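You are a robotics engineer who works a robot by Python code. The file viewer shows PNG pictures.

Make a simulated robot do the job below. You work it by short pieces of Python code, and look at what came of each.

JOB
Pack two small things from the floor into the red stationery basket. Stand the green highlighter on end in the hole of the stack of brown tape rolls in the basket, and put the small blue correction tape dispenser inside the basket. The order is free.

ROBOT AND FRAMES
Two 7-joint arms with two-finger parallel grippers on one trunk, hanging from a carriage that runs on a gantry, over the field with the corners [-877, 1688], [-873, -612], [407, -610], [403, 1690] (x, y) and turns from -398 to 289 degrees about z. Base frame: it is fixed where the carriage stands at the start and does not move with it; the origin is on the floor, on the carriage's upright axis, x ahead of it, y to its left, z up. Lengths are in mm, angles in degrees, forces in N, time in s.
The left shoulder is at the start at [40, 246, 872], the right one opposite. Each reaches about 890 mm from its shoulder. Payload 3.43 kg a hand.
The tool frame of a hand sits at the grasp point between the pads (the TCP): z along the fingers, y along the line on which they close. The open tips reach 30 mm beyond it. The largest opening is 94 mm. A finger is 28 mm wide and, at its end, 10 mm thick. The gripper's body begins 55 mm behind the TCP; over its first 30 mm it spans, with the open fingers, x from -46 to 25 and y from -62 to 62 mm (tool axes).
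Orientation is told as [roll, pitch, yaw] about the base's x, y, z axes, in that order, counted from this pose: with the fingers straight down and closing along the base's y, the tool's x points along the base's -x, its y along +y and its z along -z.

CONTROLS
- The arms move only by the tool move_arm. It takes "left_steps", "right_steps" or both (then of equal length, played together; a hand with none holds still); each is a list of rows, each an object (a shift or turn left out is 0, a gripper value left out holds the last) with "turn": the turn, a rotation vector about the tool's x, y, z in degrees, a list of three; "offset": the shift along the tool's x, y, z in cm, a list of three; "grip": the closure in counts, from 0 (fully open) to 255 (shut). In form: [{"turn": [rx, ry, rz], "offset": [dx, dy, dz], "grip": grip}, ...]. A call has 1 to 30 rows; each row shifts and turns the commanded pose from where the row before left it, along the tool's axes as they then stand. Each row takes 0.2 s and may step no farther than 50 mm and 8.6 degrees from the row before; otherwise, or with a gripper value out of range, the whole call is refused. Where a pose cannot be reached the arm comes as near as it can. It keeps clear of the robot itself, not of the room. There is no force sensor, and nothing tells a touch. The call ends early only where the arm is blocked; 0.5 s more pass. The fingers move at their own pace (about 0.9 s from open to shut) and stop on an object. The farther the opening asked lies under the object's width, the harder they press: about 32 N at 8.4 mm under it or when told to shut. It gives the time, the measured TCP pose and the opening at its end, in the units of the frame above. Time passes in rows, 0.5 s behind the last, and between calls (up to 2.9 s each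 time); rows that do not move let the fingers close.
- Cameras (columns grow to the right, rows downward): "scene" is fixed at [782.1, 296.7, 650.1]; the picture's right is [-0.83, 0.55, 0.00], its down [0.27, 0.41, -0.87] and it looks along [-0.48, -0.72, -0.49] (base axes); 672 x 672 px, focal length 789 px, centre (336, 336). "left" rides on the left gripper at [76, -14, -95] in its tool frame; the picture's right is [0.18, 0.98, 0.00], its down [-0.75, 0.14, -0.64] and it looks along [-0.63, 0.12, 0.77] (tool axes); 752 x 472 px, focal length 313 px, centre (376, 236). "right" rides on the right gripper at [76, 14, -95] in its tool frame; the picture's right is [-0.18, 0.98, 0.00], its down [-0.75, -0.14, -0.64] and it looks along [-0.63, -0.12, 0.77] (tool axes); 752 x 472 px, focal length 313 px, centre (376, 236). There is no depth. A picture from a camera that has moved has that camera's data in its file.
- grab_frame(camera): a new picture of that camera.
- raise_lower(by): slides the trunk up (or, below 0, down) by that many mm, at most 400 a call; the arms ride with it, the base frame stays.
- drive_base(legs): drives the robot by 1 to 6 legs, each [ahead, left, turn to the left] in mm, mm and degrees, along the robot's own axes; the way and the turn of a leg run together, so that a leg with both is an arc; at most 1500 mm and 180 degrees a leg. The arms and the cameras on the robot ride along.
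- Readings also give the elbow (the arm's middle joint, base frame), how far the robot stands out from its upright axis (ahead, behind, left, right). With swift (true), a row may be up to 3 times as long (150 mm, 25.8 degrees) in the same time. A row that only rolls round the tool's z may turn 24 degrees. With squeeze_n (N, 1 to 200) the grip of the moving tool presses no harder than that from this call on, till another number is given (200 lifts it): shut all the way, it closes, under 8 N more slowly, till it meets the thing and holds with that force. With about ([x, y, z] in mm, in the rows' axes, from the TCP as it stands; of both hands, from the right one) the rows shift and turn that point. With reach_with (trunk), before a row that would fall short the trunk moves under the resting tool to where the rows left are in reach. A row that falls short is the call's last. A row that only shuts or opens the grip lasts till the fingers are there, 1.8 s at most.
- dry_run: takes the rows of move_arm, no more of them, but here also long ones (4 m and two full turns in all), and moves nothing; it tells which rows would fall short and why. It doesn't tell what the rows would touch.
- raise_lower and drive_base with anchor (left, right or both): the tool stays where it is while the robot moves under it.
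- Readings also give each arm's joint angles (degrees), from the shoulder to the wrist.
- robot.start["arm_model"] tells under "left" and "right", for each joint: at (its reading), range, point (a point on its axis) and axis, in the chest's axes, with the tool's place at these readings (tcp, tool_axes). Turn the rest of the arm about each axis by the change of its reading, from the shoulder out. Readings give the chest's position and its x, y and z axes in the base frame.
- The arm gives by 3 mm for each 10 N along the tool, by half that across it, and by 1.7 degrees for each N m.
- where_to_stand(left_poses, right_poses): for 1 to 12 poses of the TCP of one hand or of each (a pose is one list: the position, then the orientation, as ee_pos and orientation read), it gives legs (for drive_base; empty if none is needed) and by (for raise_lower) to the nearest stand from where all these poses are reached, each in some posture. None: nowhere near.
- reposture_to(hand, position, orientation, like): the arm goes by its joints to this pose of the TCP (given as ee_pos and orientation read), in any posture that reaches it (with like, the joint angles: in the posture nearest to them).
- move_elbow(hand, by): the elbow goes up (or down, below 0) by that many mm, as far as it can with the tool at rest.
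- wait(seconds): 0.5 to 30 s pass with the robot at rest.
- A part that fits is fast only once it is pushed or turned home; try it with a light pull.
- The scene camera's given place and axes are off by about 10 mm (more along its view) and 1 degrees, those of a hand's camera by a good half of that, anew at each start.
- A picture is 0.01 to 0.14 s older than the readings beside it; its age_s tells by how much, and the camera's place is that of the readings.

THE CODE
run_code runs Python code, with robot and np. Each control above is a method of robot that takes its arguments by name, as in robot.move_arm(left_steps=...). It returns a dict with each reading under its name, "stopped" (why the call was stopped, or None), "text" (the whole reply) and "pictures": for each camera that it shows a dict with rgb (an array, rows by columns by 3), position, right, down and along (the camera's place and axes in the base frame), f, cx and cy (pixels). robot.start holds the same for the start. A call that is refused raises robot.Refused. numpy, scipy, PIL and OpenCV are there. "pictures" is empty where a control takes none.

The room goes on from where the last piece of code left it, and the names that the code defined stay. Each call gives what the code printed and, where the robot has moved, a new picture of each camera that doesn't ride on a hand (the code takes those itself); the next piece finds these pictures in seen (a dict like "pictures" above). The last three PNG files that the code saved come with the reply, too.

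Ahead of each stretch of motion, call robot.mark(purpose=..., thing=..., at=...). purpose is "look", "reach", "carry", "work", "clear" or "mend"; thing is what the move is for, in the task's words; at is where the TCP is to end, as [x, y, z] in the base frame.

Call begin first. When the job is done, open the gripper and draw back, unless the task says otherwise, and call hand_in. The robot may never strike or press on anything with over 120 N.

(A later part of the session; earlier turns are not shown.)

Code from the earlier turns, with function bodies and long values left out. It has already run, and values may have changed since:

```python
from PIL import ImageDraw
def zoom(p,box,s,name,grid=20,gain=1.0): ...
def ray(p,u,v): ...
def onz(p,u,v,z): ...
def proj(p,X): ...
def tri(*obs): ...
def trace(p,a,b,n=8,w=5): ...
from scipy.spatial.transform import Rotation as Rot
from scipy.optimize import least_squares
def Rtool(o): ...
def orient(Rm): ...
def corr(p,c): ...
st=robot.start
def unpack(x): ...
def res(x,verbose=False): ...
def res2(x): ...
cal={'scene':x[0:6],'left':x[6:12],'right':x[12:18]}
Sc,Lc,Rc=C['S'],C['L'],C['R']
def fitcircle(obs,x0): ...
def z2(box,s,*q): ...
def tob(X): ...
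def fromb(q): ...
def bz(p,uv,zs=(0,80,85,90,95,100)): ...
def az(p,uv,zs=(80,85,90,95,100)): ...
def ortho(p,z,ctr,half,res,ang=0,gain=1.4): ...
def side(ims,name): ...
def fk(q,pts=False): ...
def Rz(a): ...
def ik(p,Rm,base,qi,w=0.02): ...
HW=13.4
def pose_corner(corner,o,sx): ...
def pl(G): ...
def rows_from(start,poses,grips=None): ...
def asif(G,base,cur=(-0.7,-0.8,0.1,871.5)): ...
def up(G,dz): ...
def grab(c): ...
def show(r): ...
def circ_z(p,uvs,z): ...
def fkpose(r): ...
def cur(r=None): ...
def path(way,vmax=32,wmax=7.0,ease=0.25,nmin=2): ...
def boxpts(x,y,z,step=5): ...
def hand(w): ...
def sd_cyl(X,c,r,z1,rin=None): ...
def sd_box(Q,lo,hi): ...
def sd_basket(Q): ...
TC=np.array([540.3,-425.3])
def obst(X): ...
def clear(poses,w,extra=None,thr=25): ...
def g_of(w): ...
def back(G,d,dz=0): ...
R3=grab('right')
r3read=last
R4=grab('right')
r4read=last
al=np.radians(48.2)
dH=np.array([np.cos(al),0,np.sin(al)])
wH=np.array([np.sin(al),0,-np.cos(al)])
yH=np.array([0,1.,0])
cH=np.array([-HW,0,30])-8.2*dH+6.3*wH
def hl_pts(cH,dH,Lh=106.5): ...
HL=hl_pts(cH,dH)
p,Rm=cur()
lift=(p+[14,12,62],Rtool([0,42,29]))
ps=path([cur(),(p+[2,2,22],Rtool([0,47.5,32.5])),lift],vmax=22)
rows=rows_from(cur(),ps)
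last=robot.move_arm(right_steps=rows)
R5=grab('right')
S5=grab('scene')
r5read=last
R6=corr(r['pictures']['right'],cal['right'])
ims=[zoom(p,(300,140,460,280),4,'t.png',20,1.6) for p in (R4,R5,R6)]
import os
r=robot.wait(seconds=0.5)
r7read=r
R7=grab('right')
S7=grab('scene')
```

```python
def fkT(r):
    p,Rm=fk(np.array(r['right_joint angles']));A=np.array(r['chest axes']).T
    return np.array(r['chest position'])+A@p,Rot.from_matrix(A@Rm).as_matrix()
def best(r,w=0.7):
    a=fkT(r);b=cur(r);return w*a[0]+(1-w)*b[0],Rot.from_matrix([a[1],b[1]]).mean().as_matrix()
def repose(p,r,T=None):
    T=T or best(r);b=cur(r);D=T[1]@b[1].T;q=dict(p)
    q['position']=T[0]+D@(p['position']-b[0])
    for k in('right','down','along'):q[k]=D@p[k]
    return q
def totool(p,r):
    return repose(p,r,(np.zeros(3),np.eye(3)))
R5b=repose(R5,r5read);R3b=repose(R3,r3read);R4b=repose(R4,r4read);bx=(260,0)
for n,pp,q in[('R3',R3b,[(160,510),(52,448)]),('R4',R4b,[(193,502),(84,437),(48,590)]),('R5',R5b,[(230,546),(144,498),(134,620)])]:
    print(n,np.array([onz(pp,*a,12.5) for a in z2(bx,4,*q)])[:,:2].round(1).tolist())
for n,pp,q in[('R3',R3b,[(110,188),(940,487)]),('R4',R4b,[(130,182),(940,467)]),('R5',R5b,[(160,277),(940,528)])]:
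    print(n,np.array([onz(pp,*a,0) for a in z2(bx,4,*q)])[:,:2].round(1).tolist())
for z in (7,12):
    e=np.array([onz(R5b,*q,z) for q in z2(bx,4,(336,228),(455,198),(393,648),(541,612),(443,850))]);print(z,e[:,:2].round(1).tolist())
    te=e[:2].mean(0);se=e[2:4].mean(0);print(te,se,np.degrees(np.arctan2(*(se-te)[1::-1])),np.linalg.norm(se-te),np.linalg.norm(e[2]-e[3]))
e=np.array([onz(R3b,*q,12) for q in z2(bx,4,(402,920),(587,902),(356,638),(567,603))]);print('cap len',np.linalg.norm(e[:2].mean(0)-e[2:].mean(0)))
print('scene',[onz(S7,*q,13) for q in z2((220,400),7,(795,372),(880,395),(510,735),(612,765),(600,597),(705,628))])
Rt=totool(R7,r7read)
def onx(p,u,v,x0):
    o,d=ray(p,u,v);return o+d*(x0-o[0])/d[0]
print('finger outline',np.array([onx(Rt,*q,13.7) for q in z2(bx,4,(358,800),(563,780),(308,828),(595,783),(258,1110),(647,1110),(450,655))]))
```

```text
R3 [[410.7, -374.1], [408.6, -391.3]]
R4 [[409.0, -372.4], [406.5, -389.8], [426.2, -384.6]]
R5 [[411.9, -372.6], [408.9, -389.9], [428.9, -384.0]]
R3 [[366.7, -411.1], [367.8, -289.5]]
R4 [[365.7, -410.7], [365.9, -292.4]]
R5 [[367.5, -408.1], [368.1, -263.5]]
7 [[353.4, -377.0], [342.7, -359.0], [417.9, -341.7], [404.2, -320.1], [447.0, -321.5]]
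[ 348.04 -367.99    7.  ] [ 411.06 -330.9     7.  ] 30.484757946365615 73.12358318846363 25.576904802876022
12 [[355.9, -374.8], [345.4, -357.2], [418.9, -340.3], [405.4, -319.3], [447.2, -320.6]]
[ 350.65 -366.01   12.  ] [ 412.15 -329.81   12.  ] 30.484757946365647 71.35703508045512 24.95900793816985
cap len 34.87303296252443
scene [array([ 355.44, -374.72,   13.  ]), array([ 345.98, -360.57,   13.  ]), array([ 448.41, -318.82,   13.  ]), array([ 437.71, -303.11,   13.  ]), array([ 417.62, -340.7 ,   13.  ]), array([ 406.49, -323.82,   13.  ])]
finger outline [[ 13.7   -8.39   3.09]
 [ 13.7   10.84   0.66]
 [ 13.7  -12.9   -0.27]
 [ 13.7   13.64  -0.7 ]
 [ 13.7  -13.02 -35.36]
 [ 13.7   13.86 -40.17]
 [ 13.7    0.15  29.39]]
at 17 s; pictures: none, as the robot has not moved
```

```python
HW=14.0
hy=31.0;hd=np.array([np.cos(np.radians(hy)),np.sin(np.radians(hy)),0]);cap=np.array([442,-312.2,0])
G1=pose_corner(cap-10.5*hd+[0,0,3.3],[0,47,hy],-1)
last=r7read
pre=up(G1,16)
ps=path([best(last),pre],vmax=10,wmax=2)
rows=rows_from(best(last),ps,[g_of(45)]+[None]*(len(ps)-1));print(len(rows),[round(p[0][2]) for p in ps],robot.dry_run(right_steps=rows)['text'])
robot.mark(purpose='mend',thing='green highlighter',at=[float(v) for v in G1[0]])
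last=robot.move_arm(right_steps=rows);show(last);print(fkpose(last),pre[0])
R8=repose(grab('right'),last);r8read=last
side([ortho(R8,12,(400,-345),70,.15)],'a.png')
```

```text
6 [88, 80, 71, 63, 55, 50] every row is in reach
stopped None
t 18.5
right_ee_pos [444.0, -312.3, 51.3]
right_orientation [0.1, 47.2, 30.9]
right_gripper_width 44.3
right_joint angles [-7.1, 10.2, -7.3, 28.6, -46.4, -59.1, 49.9]
robot x, y, heading [283.8, -111.0, 43.9]
chest position [284.5, -111.7, 847.3]
(array([ 444.21, -311.06,   50.95]), array([ 0.06, 47.22, 30.81])) [ 443.62 -311.23   50.  ]
at 18 s; pictures: scene, a.png
```

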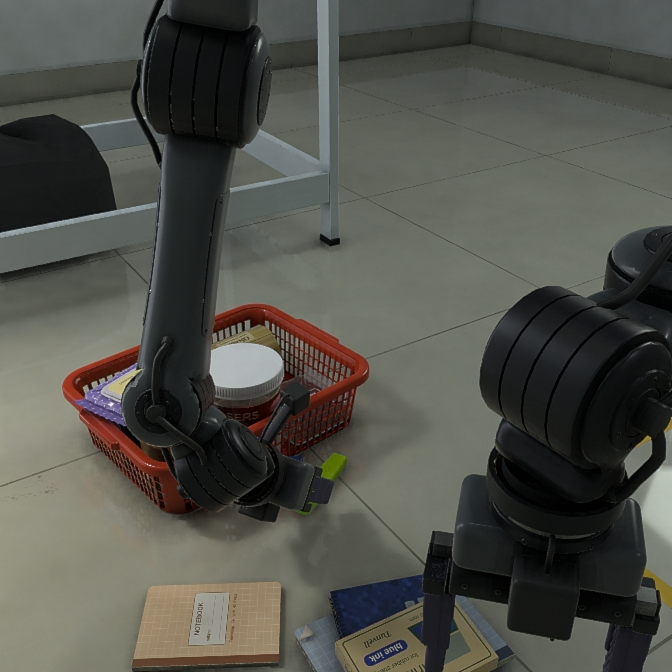

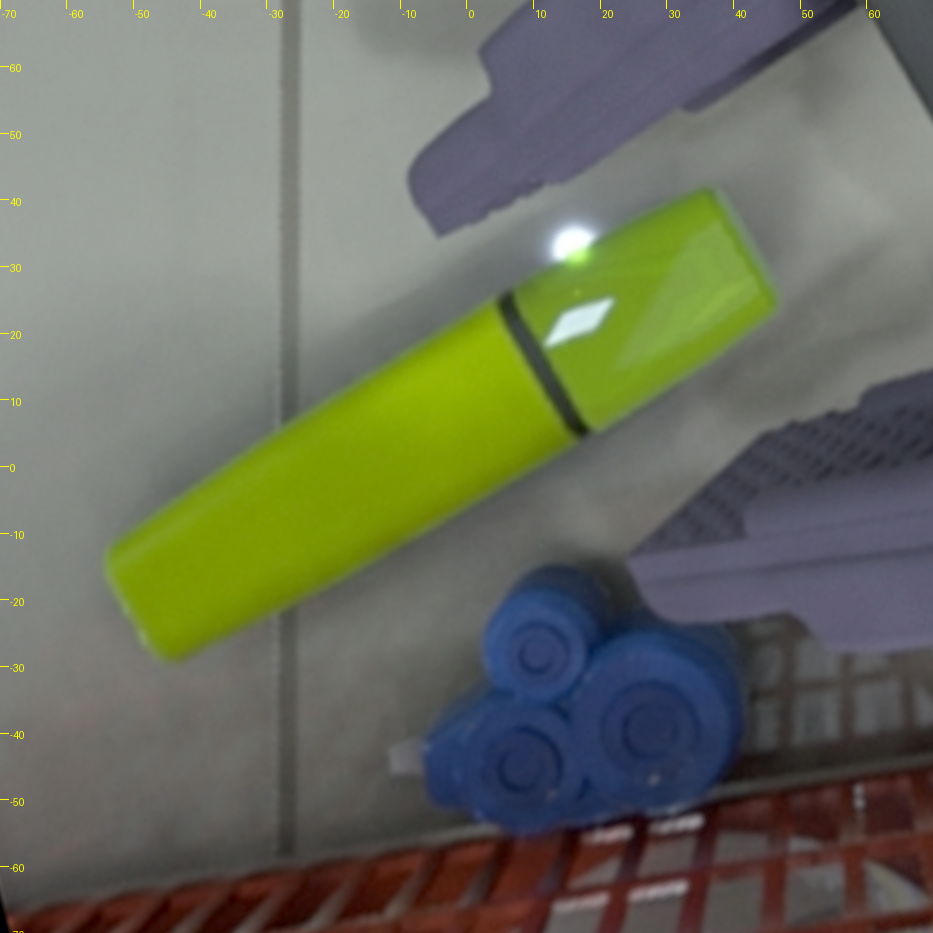

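```python
cap=np.array([441.7,-311.8,0]);G1=pose_corner(cap-10.5*hd+[0,0,3.3],[0,47,30.8],-1)
b=best(last);tg=(np.r_[G1[0][:2],b[0][2]-16.5],G1[1])
rows=rows_from(b,path([b,tg],vmax=6));print(len(rows))
last=robot.move_arm(right_steps=rows);show(last);print(fkpose(last),G1[0],last['chest axes'])
for T in(fkT(last),cur(last)):
    cor=T[0]+T[1]@[-HW,0,30];print('corner',cor,'u0',(cap-cor)@hd,'lat',(cap-cor)@[-hd[1],hd[0],0])
R9=repose(grab('right'),last);r9read=last
zoom(R9,(260,0,500,280),4,'a.png',20,1.3)
```

```text
4
stopped None
t 19.8
right_ee_pos [443.1, -311.2, 34.1]
right_orientation [0.0, 47.1, 30.8]
right_gripper_width 44.3
right_joint angles [-0.9, 7.7, -6.4, 15.0, -35.4, -55.2, 38.0]
robot x, y, heading [283.8, -111.1, 43.9]
chest position [284.4, -112.0, 847.3]
(array([ 442.11, -309.92,   34.09]), array([-0.03, 47.27, 30.67])) [ 443.34 -310.86   34.  ] [[0.7254, 0.6883, -0.0001], [-0.6883, 0.7254, -0.0001], [0.0001, 0.0002, 1.0]]
corner [ 431.34 -316.33    3.45] u0 11.209936051244929 lat -1.4563986080732174
corner [ 432.41 -317.57    3.42] u0 10.937061905789568 lat 0.16330759696633768
at 20 s; pictures: scene, a.png
```

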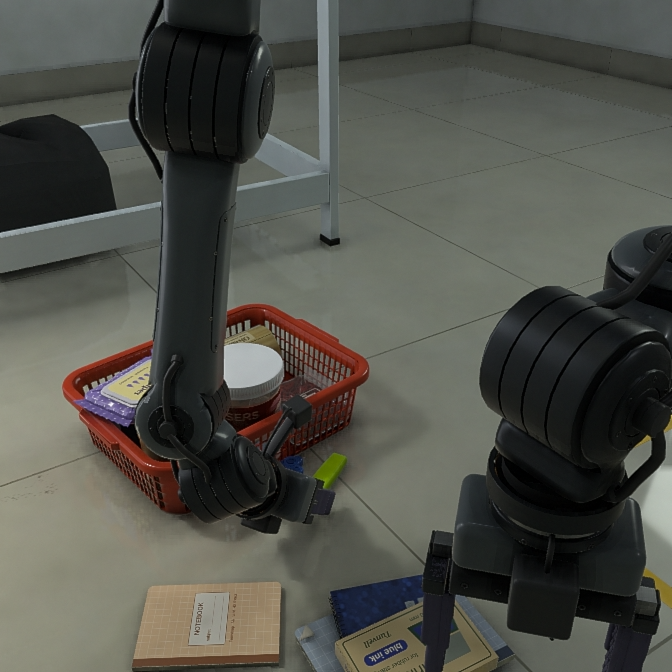

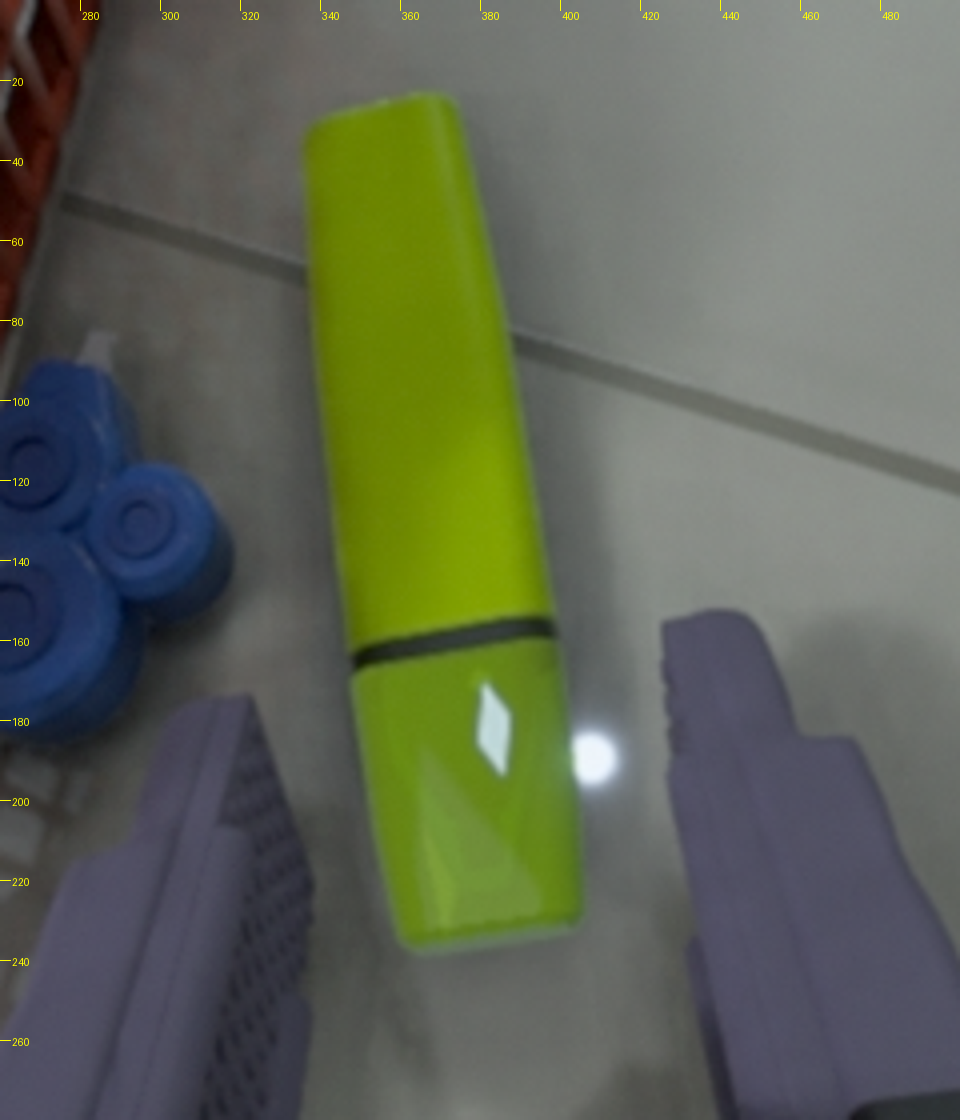

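```python
last=robot.move_arm(right_steps=[{'grip':255},{}]);show(last);print(fkpose(last),last['chest axes'])
R10=repose(grab('right'),last);r10read=last
zoom(R10,(260,0,500,280),4,'a.png',20,1.3)
```

```text
stopped None
t 21.0
right_ee_pos [443.0, -309.4, 32.5]
right_orientation [0.0, 47.1, 31.1]
right_gripper_width 25.0
right_joint angles [-0.9, 7.7, -6.8, 15.2, -35.3, -55.3, 38.0]
robot x, y, heading [283.8, -111.0, 43.9]
chest position [284.5, -111.7, 847.3]
(array([ 443.28, -309.38,   33.88]), array([-0.12, 47.17, 31.05])) [[0.7254, 0.6883, 0.0], [-0.6883, 0.7254, 0.0], [0.0, 0.0, 1.0]]
at 21 s; pictures: scene, a.png
```

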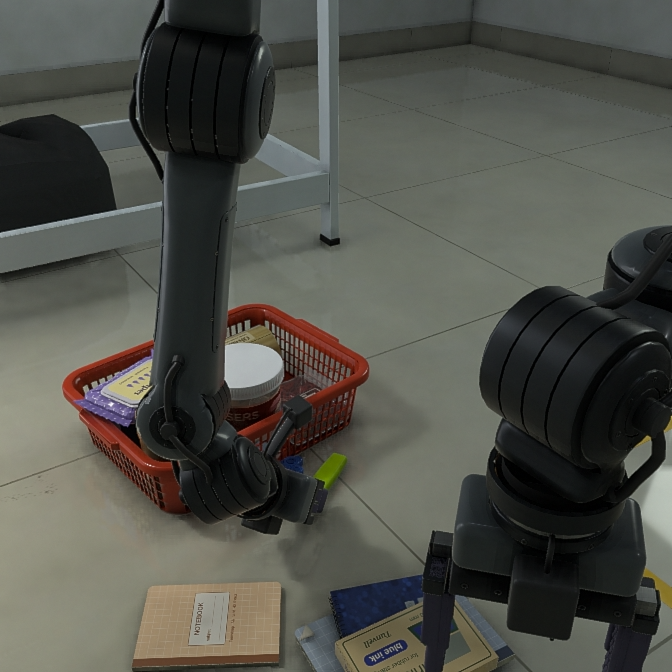

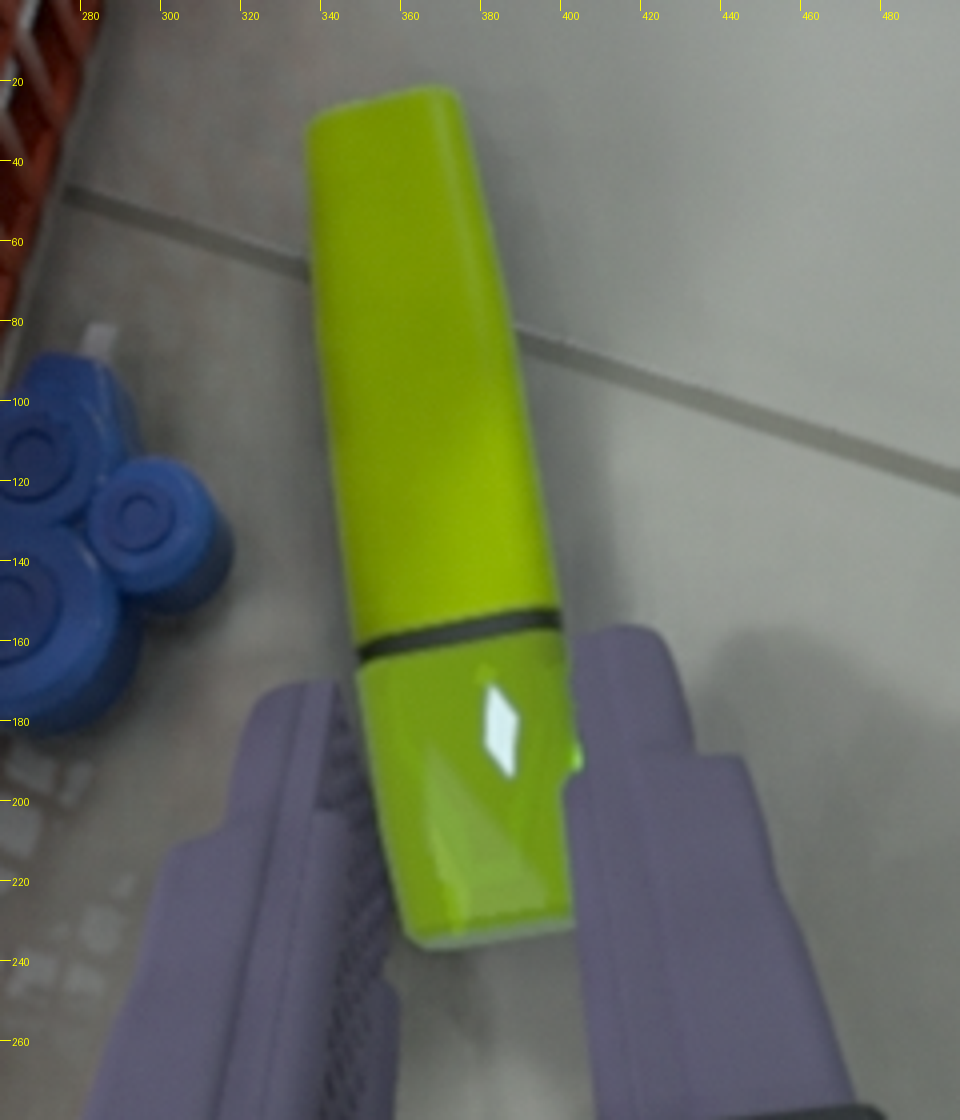

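```python
b=best(last)
robot.mark(purpose='carry',thing='green highlighter',at=[525,-405,120])
rows=rows_from(b,path([b,up(b,20)],vmax=7));print(len(rows))
last=robot.move_arm(right_steps=rows);show(last);print(fkpose(last))
R11=repose(grab('right'),last);r11read=last;S11=grab('scene')
zoom(R11,(260,0,500,280),4,'a.png',20,1.3);zoom(S11,(250,420,370,540),7,'b.png',10,1.6)
```

```text
4
stopped None
t 22.2
right_ee_pos [443.0, -311.1, 54.2]
right_orientation [-0.1, 47.2, 31.1]
right_gripper_width 25.0
right_joint angles [-7.8, 10.6, -8.1, 30.5, -48.2, -59.4, 52.3]
robot x, y, heading [283.8, -111.0, 43.9]
chest position [284.6, -111.7, 847.3]
(array([ 444.21, -310.47,   54.18]), array([-0.19, 47.14, 30.93]))
at 22 s; pictures: scene, a.png, b.png
```

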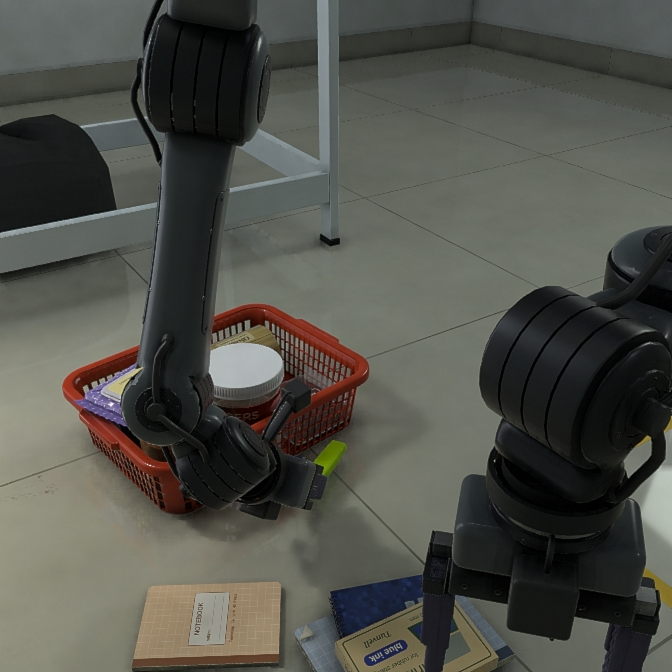

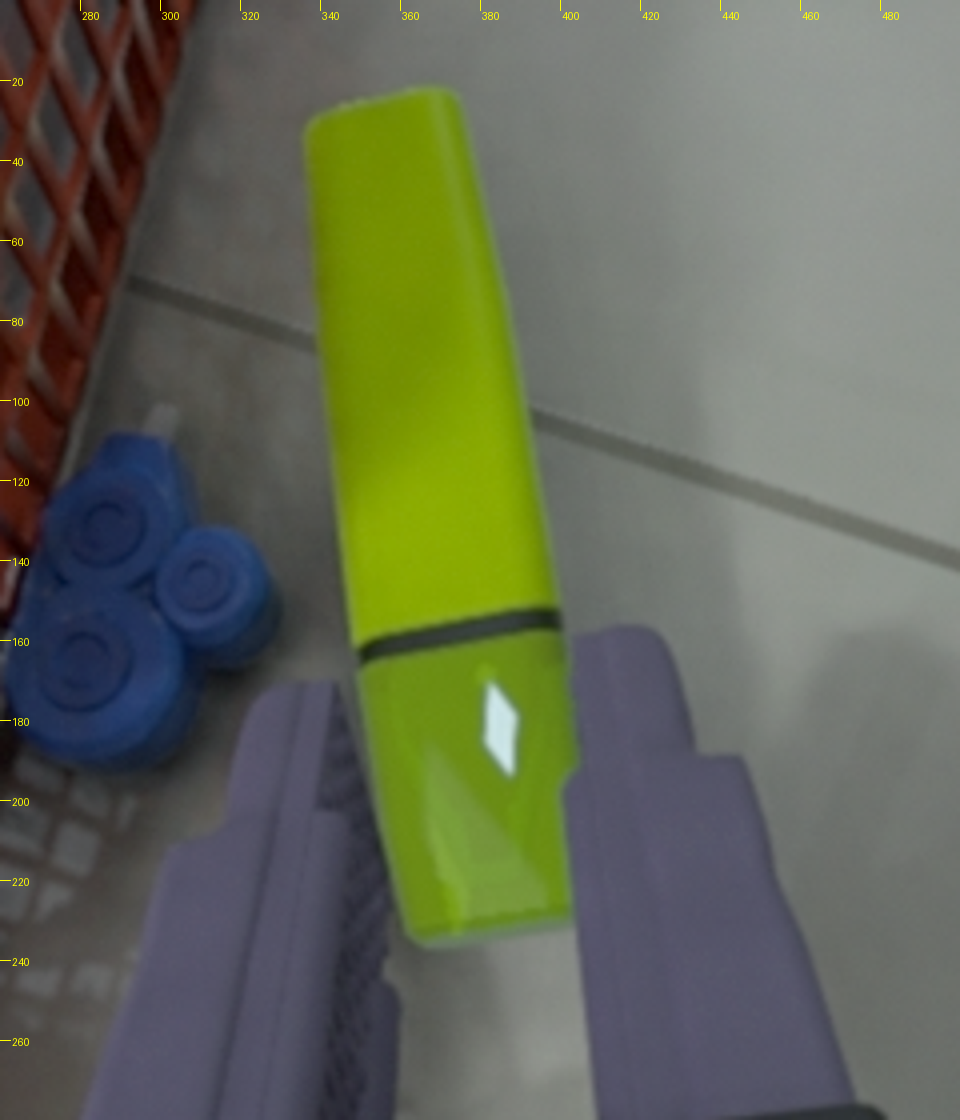

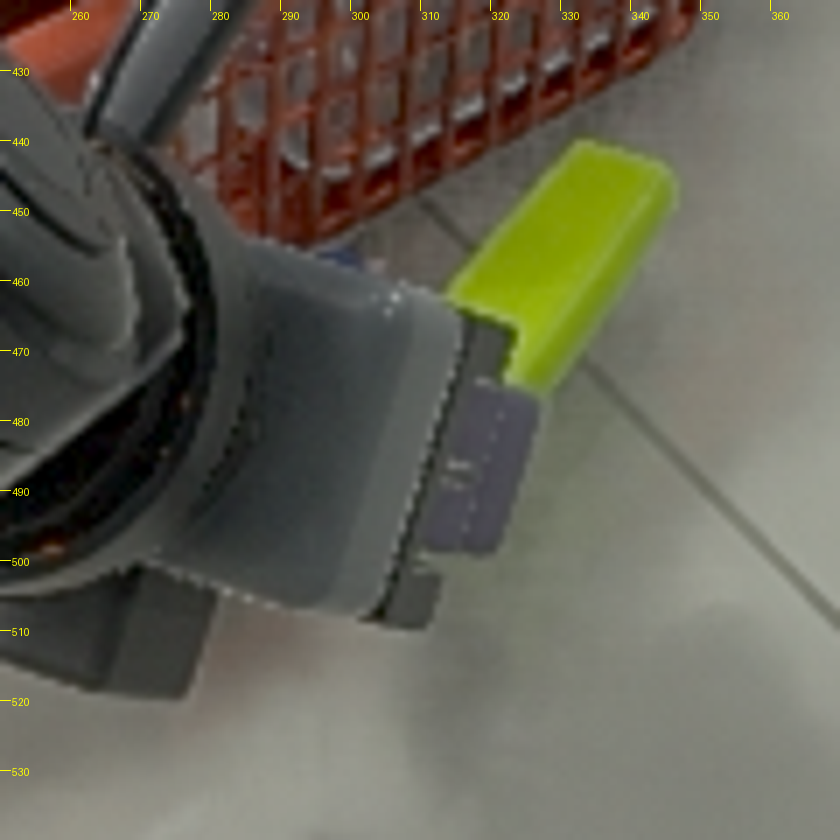

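```python
def hand(w):
    h=w/2;d={}
    d['fing']=np.vstack([boxpts((-13.7,13.7),(s*h,s*(h+10)),(0,30),2) for s in(1,-1)]+[boxpts((-14,14),(s*h,s*(h+13.5)),(-55,0),2) for s in(1,-1)])
    d['body']=np.vstack([boxpts((-25,25),(-max(55,h+15),max(55,h+15)),(-115,-55)),boxpts((-46,-25),(-24,24),(-105,-55)),boxpts((-45,45),(-45,45),(-240,-115),10)])
    d['cam']=boxpts((58,102),(-6,36),(-125,-80))
    return d
Tg=best(r10read);bx=(260,0)
e=np.array([onz(R10,*q,11.5) for q in z2(bx,4,(405,932),(590,914),(306,122),(458,88),(357,660),(563,618))])
ce=e[:2].mean(0);te=e[2:4].mean(0);se=e[4:].mean(0);ce[2]=te[2]=se[2]=6.7
cT,tT,sT=[Tg[1].T@(q-Tg[0]) for q in(ce,te,se)];print(cT,sT,tT,np.linalg.norm(tT-cT))
dH=(tT-cT)/np.linalg.norm(tT-cT);cH=cT;print(dH,np.degrees(np.arctan2(dH[0],dH[2])))
HL=hl_pts(cH,dH,106.5)
def place(gam,yaw,zb,w=29.5):
    Rm=Rtool([0,-gam,yaw]);z=zb-(HL@Rm.T)[:,2].min();fw=Rz(yaw)@[1,0,0];bst=None
    for s in np.arange(10,32,1.):
        pp=np.r_[TC,0]+fw*s-np.r_[(Rm@cH)[:2],0]+[0,0,z]
        c=clear([(pp,Rm)],w,HL);m=min(c.get(('fing','tape'),(25,))[0],c.get(('load','tape'),(25,))[0])
        if bst is None or m>bst[0]:bst=(m,s,pp,c,Rm)
    return bst
for gam,zb in[(30,3),(33,3),(36,3),(39,3),(42.8,3),(33,7),(36,7),(39,7),(42.8,7)]:
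    m,s,pp,c,Rm=place(gam,-60,zb);print(gam,zb,m,s,pp,{k:v[0] for k,v in c.items() if v[0]<13 and k[1]!='floor'},'tail',(pp+Rm@tT))
```

```text
[-16.95  -0.45  21.08] [ 6.69 -0.28 46.55] [55.94 -0.79 99.61] 107.1425378712427
[ 0.68 -0.    0.73] 42.86585383886769
30 3 1.5 22.0 [ 539.08 -422.29  117.83] {('fing', 'tape'): 1.5, ('load', 'tape'): 9.9} tail [ 539.08 -423.86    3.6 ]
33 3 1.5 24.0 [ 539.84 -423.6   117.32] {('fing', 'tape'): 1.5, ('body', 'jar'): 12.3, ('load', 'tape'): 7.9} tail [ 542.83 -430.35    3.31]
36 3 0.5 24.0 [ 539.64 -423.25  116.49] {('fing', 'tape'): 0.5, ('body', 'jar'): 8.8, ('load', 'tape'): 7.8} tail [ 545.6  -435.16    3.03]
39 3 -0.3 24.0 [ 539.47 -422.96  115.36] {('fing', 'tape'): -0.3, ('body', 'jar'): 5.1, ('load', 'tape'): 7.3} tail [ 548.4  -440.      2.74]
42.8 3 -1.0 26.0 [ 540.31 -424.42  113.49] {('fing', 'tape'): -1.0, ('fing', 'wipes'): 11.5, ('body', 'jar'): 1.4, ('load', 'tape'): 3.3} tail [ 552.95 -447.88    2.39]
33 7 2.3 23.0 [ 539.34 -422.74  121.32] {('fing', 'tape'): 2.3, ('load', 'tape'): 8.8} tail [ 542.33 -429.49    7.31]
36 7 1.7 23.0 [ 539.14 -422.39  120.49] {('fing', 'tape'): 1.7, ('body', 'jar'): 12.8, ('load', 'tape'): 8.8} tail [ 545.1  -434.29    7.03]
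39 7 0.9 24.0 [ 539.47 -422.96  119.36] {('fing', 'tape'): 0.9, ('body', 'jar'): 9.0, ('load', 'tape'): 7.3} tail [ 548.4  -440.      6.74]
42.8 7 -0.3 25.0 [ 539.81 -423.55  117.49] {('fing', 'tape'): -0.3, ('fing', 'wipes'): 12.4, ('body', 'jar'): 3.9, ('load', 'tape'): 4.2} tail [ 552.45 -447.01    6.39]
at 22 s; pictures: none, as the robot has not moved
```

```python
m,s,pp,c,Rm=place(34.5,-60,5);G2=(pp,Rm);print(m,s,pp,c)
b=best(last);W3=up(G2,136)
ps=path([b,(np.array([465,-303,135.]),Rtool([0,29,17])),(np.array([503,-340,238.]),Rtool([0,-10,-28])),W3],vmax=24,wmax=6.5,ease=.2)
rows=rows_from(b,ps);print(len(rows),clear(ps,25,HL))
dr=robot.dry_run(right_steps=rows+rows_from(W3,[up(G2,90),up(G2,45),G2]))['text'];print(dr)
cl=clear(ps,25,HL)
if dr.startswith('every') and min(v[0] for v in cl.values())>12:
    robot.mark(purpose='carry',thing='green highlighter',at=[float(v) for v in G2[0]])
    last=robot.move_arm(right_steps=rows);show(last);print(fkpose(last),W3[0])
    R12=repose(grab('right'),last);r12read=last;S12=grab('scene')
    zoom(R12,(200,0,560,280),3,'a.png',20,1.3);zoom(S12,(90,260,290,470),5,'b.png',10,1.4)
```

```text
1.4 23.0 [ 539.24 -422.55  118.95] {('fing', 'basket'): (16.8, 0), ('fing', 'jar'): (18.8, 0), ('fing', 'tape'): (1.4, 0), ('fing', 'wipes'): (15.5, 0), ('body', 'jar'): (12.6, 0), ('load', 'floor'): (5.0, 0), ('load', 'basket'): (24.8, 0), ('load', 'tape'): (8.8, 0), ('load', 'wipes'): (18.8, 0)}
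23 {('load', 'tape'): (14.2, 18)}
every row is in reach
stopped None
t 27.4
right_ee_pos [539.1, -423.6, 254.5]
right_orientation [-0.2, -34.2, -60.0]
right_gripper_width 25.0
right_joint angles [-58.5, -9.8, 5.9, 110.0, 48.4, -41.0, 56.1]
robot x, y, heading [283.8, -111.0, 43.9]
chest position [284.3, -111.8, 847.7]
(array([ 537.94, -423.19,  254.46]), array([ -0.26, -34.35, -59.88])) [ 539.24 -422.55  254.95]
at 28 s; pictures: scene, a.png, b.png
```

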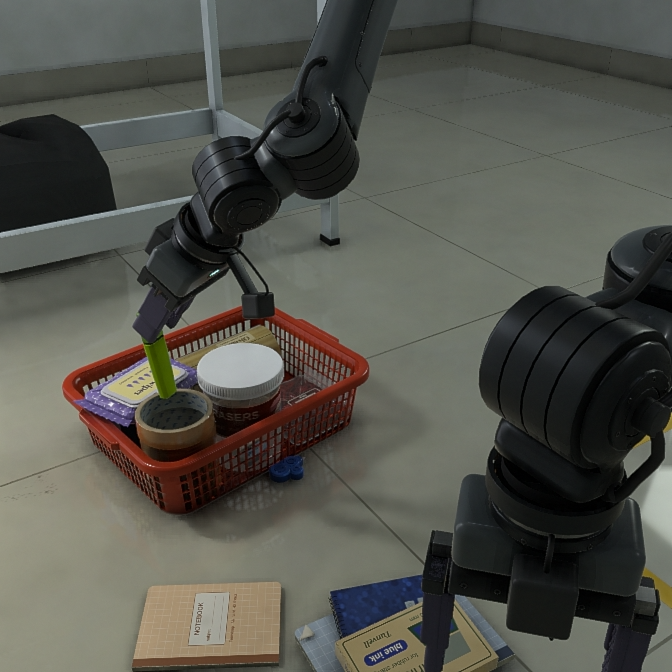

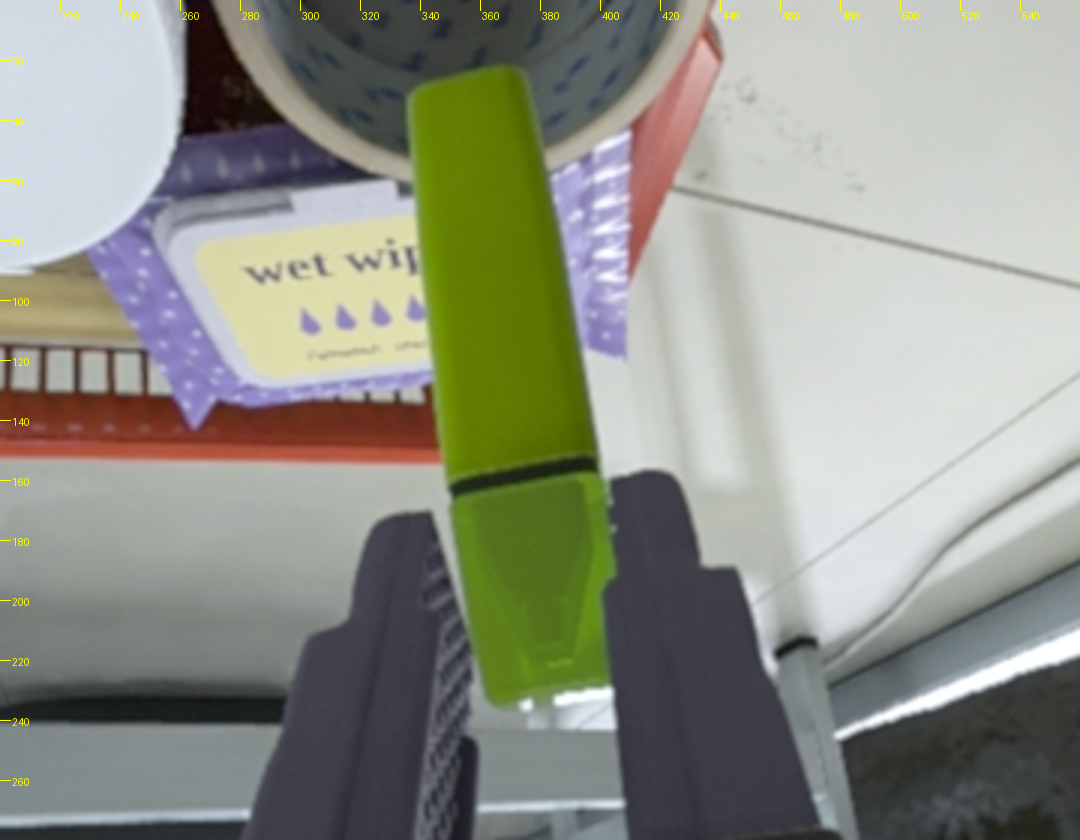

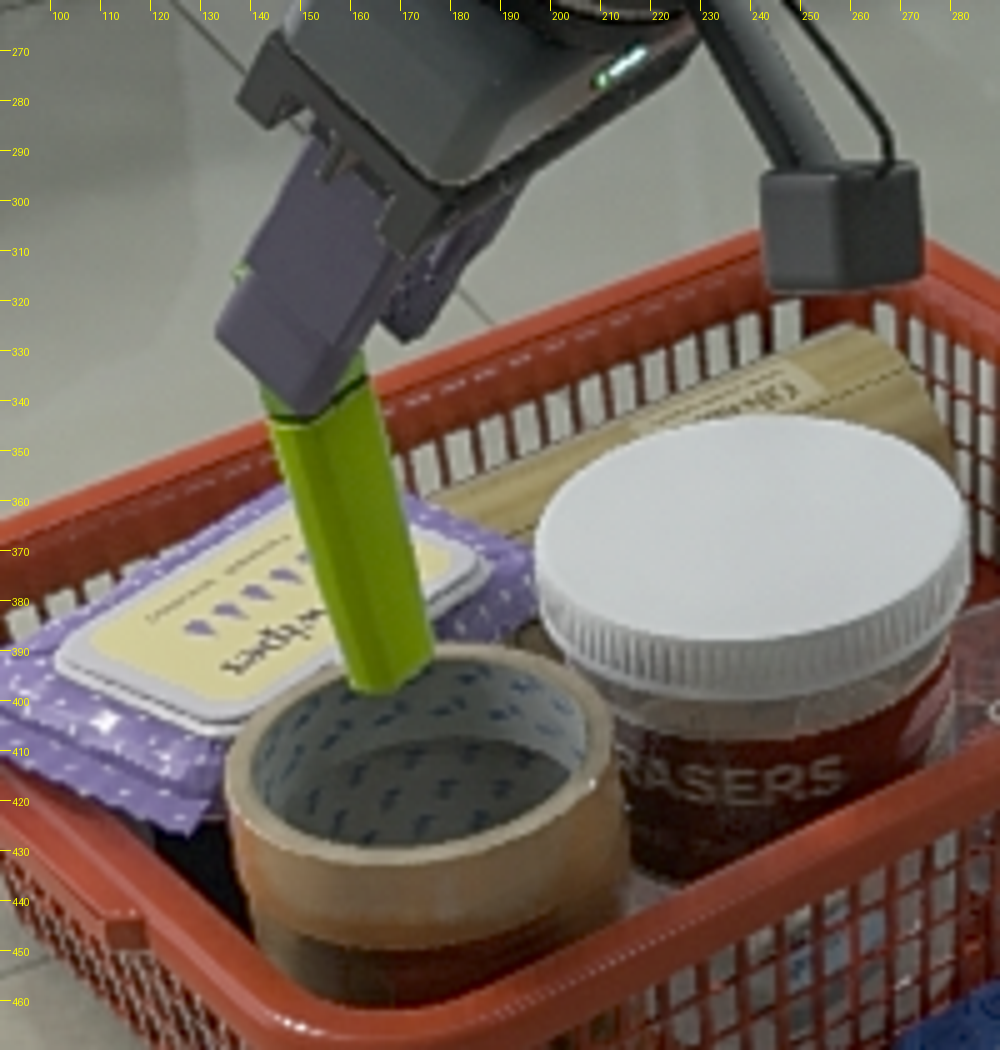

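```python
def overlay(p,box,s,name,sets,gain=1.4):
    im=zoom(p,box,s,name,10 if s>4 else 20,gain);d=ImageDraw.Draw(im)
    for X,col in sets:
        for u,v in (proj(p,X)-box[:2])*s: d.ellipse([u-1,v-1,u+1,v+1],fill=col)
    im.save(name)
def ring(c,r,z,n=72): t=np.linspace(0,2*np.pi,n);return np.stack([c[0]+r*np.cos(t),c[1]+r*np.sin(t),np.full(n,z)],1)
def fedges(w):
    out=[]
    for s in(1,-1):
        for y in(w/2,w/2+10):
            out+=[np.linspace([xx,s*y,0],[xx,s*y,30],12) for xx in(-13.7,13.7)]+[np.linspace([-13.7,s*y,30],[13.7,s*y,30],12)]
    return np.vstack(out)
T=best(last);W=lambda X,T:T[0]+X@T[1].T
sets=[(ring(TC,37.9,122.5),'red'),(ring(TC,44.4,122.5),'red'),(W(HL[-24:],T),'blue'),(W(fedges(25),T),'cyan')]
overlay(S12,(110,290,240,450),7,'a.png',sets);overlay(R12,(250,0,460,250),4,'b.png',sets)
bx=(200,0)
print(circ_z(R12,z2(bx,3,(260,0),(300,85),(350,130),(405,158),(545,147),(610,95),(660,30)),122.5),circ_z(R12,z2(bx,3,(215,0),(255,85),(320,140),(405,180),(550,170),(630,122),(700,30)),122.5))
```

```text
(array([ 540.13, -428.46,   36.12]), np.float64(0.9089245265115338)) (array([ 539.79, -425.82,   44.4 ]), np.float64(0.6468803928482671))
at 28 s; pictures: a.png, b.png
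```

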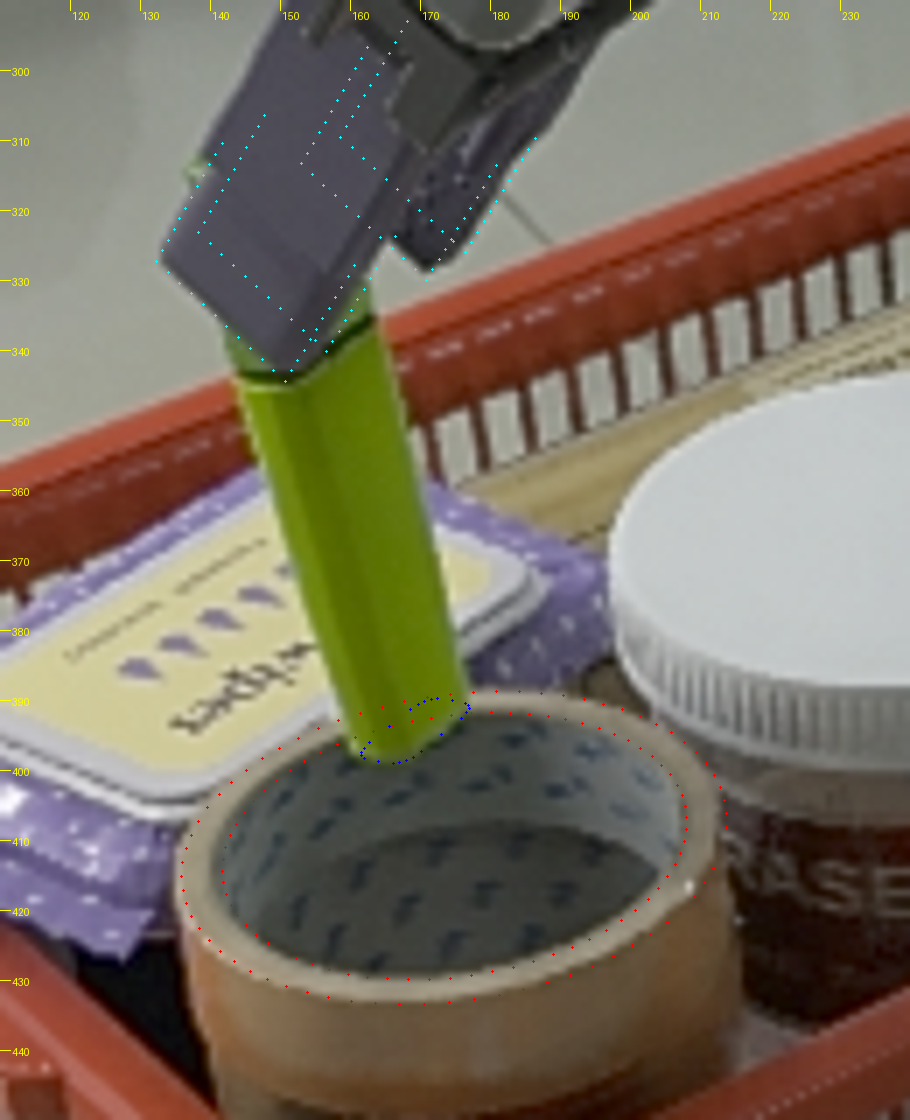

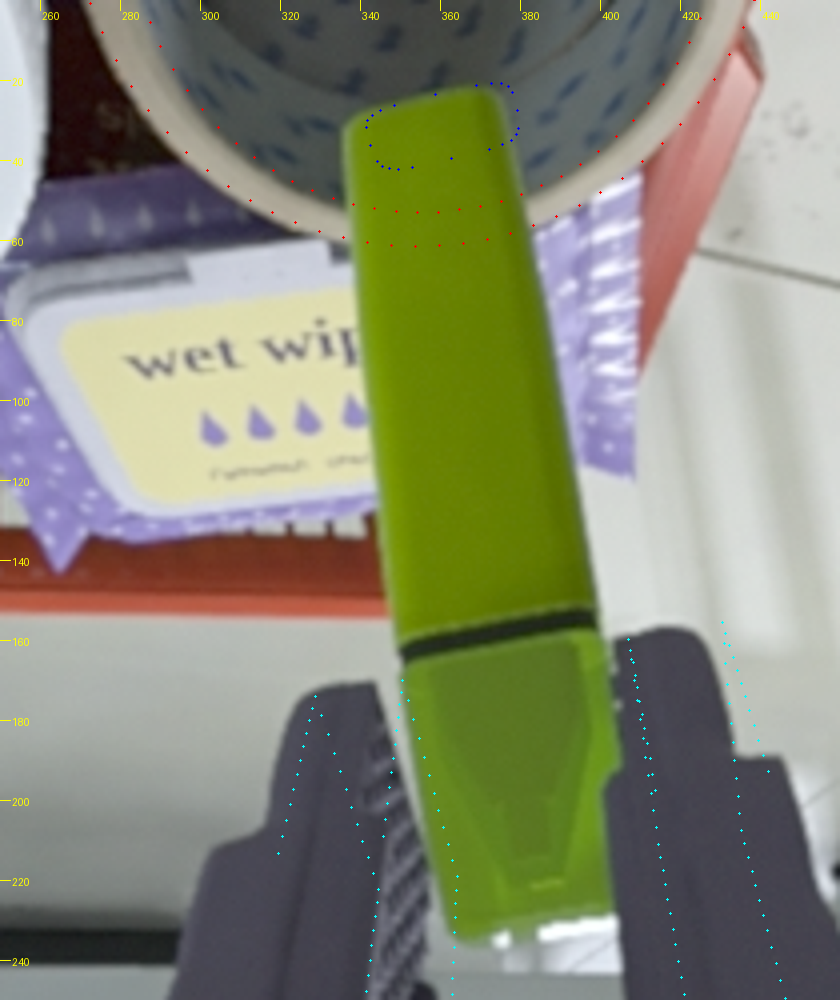

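```python
CT=totool(Rc,st);print(CT['position'],totool(R7,r7read)['position'])
def camat(p,T):
    q=dict(p);q['position']=T[0]+T[1]@CT['position']
    for k in('right','down','along'):q[k]=T[1]@CT[k]
    return q
R12=camat(R12,T);R10=camat(R10,Tg);bx=(260,0)
e=np.array([onz(R10,*q,11.5) for q in z2(bx,4,(405,932),(590,914),(306,122),(458,88),(357,660),(563,618))])
ce=e[:2].mean(0);te=e[2:4].mean(0);se=e[4:].mean(0);ce[2]=te[2]=se[2]=6.7
cT,tT,sT=[Tg[1].T@(q-Tg[0]) for q in(ce,te,se)];print(cT,sT,tT,np.linalg.norm(tT-cT))
dH=(tT-cT)/np.linalg.norm(tT-cT);cH=cT;HL=hl_pts(cH,dH,106.5)
def circ_fix(p,sets_,z):
    def f(c): return np.concatenate([np.hypot(*(np.array([onz(p,*q,z) for q in uv])[:,:2]-c).T)-r for uv,r in sets_])
    s=least_squares(f,TC);return s.x,np.abs(s.fun).max()
bx=(200,0)
print(circ_fix(R12,[(z2(bx,3,(260,0),(300,85),(350,130),(405,158),(545,147),(610,95),(660,30)),37.9),(z2(bx,3,(215,0),(255,85),(320,140),(405,180),(550,170),(630,122),(700,30)),44.4)],122.5))
b=best(last);W4=up(G2,42)
ps=path([b,W4],vmax=20);rows=rows_from(b,ps);print(len(rows),clear(ps,25,HL))
last=robot.move_arm(right_steps=rows);show(last);print(fkpose(last),W4[0])
T=best(last);R13=camat(grab('right'),T);r13read=last;S13=grab('scene')
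sets=[(ring(TC,37.9,122.5),'red'),(ring(TC,44.4,122.5),'red'),(W(fedges(25),T),'cyan')]
overlay(S13,(110,340,240,460),8,'a.png',sets);overlay(R13,(230,50,510,260),5,'b.png',sets)
```

```text
[ 74.69  13.42 -95.14] [ 74.77  13.89 -95.83]
[-17.64  -0.04  20.34] [ 5.74  0.13 45.53] [54.34 -0.38 97.89] 105.808614028928
(array([ 542.2 , -426.19]), np.float64(1.3511998557030296))
6 {('load', 'tape'): (11.3, 5), ('fing', 'tape'): (15.9, 5), ('load', 'wipes'): (22.2, 5)}
stopped None
t 29.1
right_ee_pos [538.5, -422.3, 161.7]
right_orientation [0.1, -34.9, -60.1]
right_gripper_width 25.0
right_joint angles [-47.2, -8.3, 8.0, 88.2, 42.7, -33.2, 65.6]
robot x, y, heading [283.8, -111.0, 43.9]
chest position [284.5, -111.5, 847.4]
(array([ 539.4 , -420.82,  161.48]), array([  0.17, -34.87, -60.07])) [ 539.24 -422.55  160.95]
at 29 s; pictures: scene, a.png, b.png
```

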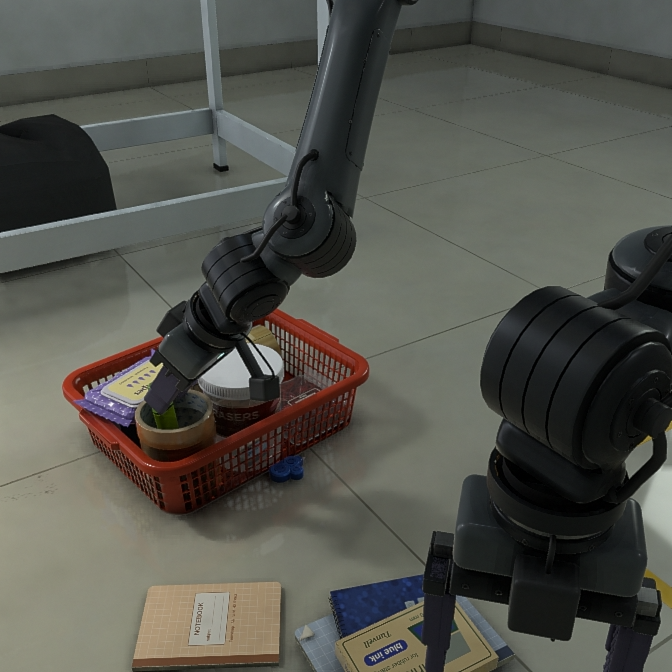

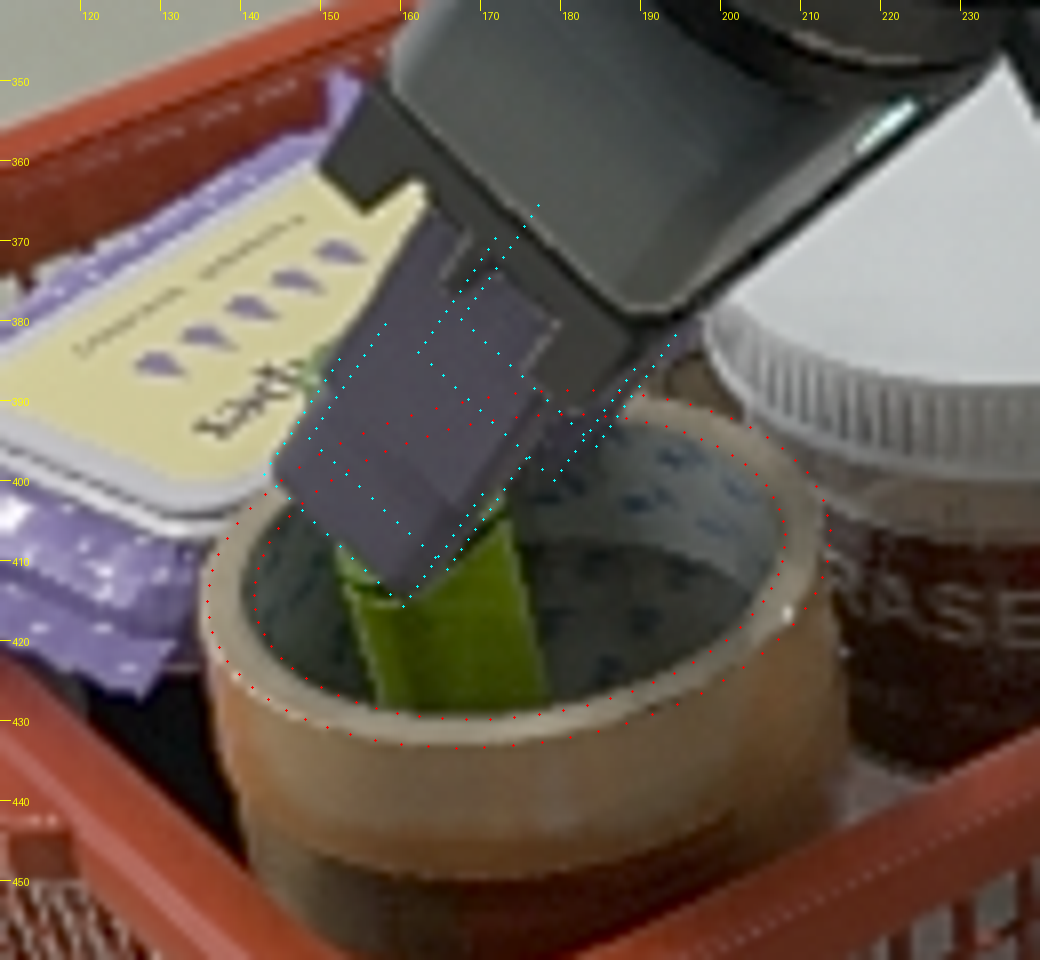

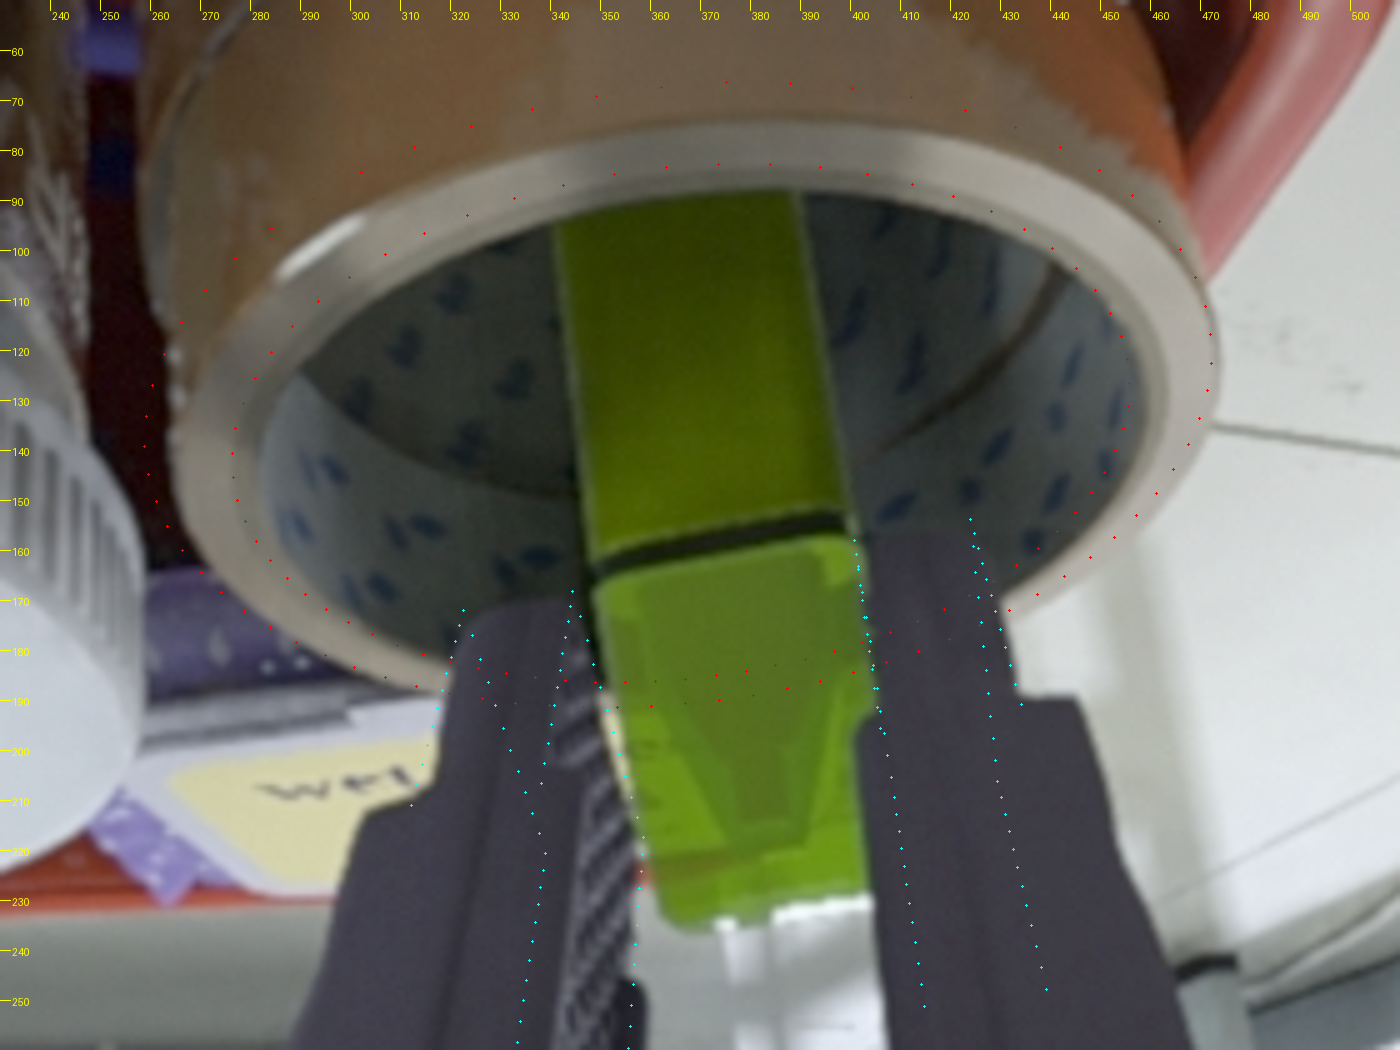

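```python
bx=(230,50)
inn=z2(bx,5,(256,450),(290,370),(380,293),(480,245),(600,210),(780,190),(900,200),(1020,238),(1110,305),(1148,400),(1120,485),(1050,555),(300,560),(370,622),(440,657))
out=z2(bx,5,(170,470),(200,365),(300,255),(450,177),(600,136),(780,118),(950,133),(1090,182),(1190,270),(1221,370),(1190,470),(1100,560),(1020,612),(215,575),(320,652),(420,688))
def f(c,zfix=None):
    z=c[2] if zfix is None else zfix;r=[]
    for uv,rad in((inn,37.9),(out,44.4)):
        pr=proj(R13,ring(c,rad,z,1500));r+=[np.linalg.norm(pr-q,axis=1).min() for q in uv]
    return np.array(r)
def g(c,zfix=None):
    z=c[2] if zfix is None else zfix
    return np.concatenate([np.hypot(*(np.array([onz(R13,*q,z) for q in uv])[:,:2]-c[:2]).T)-r for uv,r in((inn,37.9),(out,44.4))])
s=least_squares(g,[*TC,122.5]);print(s.x,np.abs(s.fun).max(),f(s.x).round(1))
s2=least_squares(lambda c:g(c,122.5),TC);print(s2.x,np.abs(s2.fun).max())
print(T[0])
```

```text
[ 542.8  -427.43  121.95] 0.9343055722121107 [1.7 2.  0.8 0.2 0.8 0.5 0.2 0.3 0.9 1.9 1.4 0.1 1.7 1.3 0.4 1.6 0.4 0.1
 1.  1.6 1.6 0.9 0.3 0.1 0.5 0.5 0.7 0.7 1.3 0.5 0.2]
[ 542.52 -426.8 ] 1.2899922670764212
[ 539.13 -421.27  161.54]
at 29 s; pictures: none, as the robot has not moved
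```

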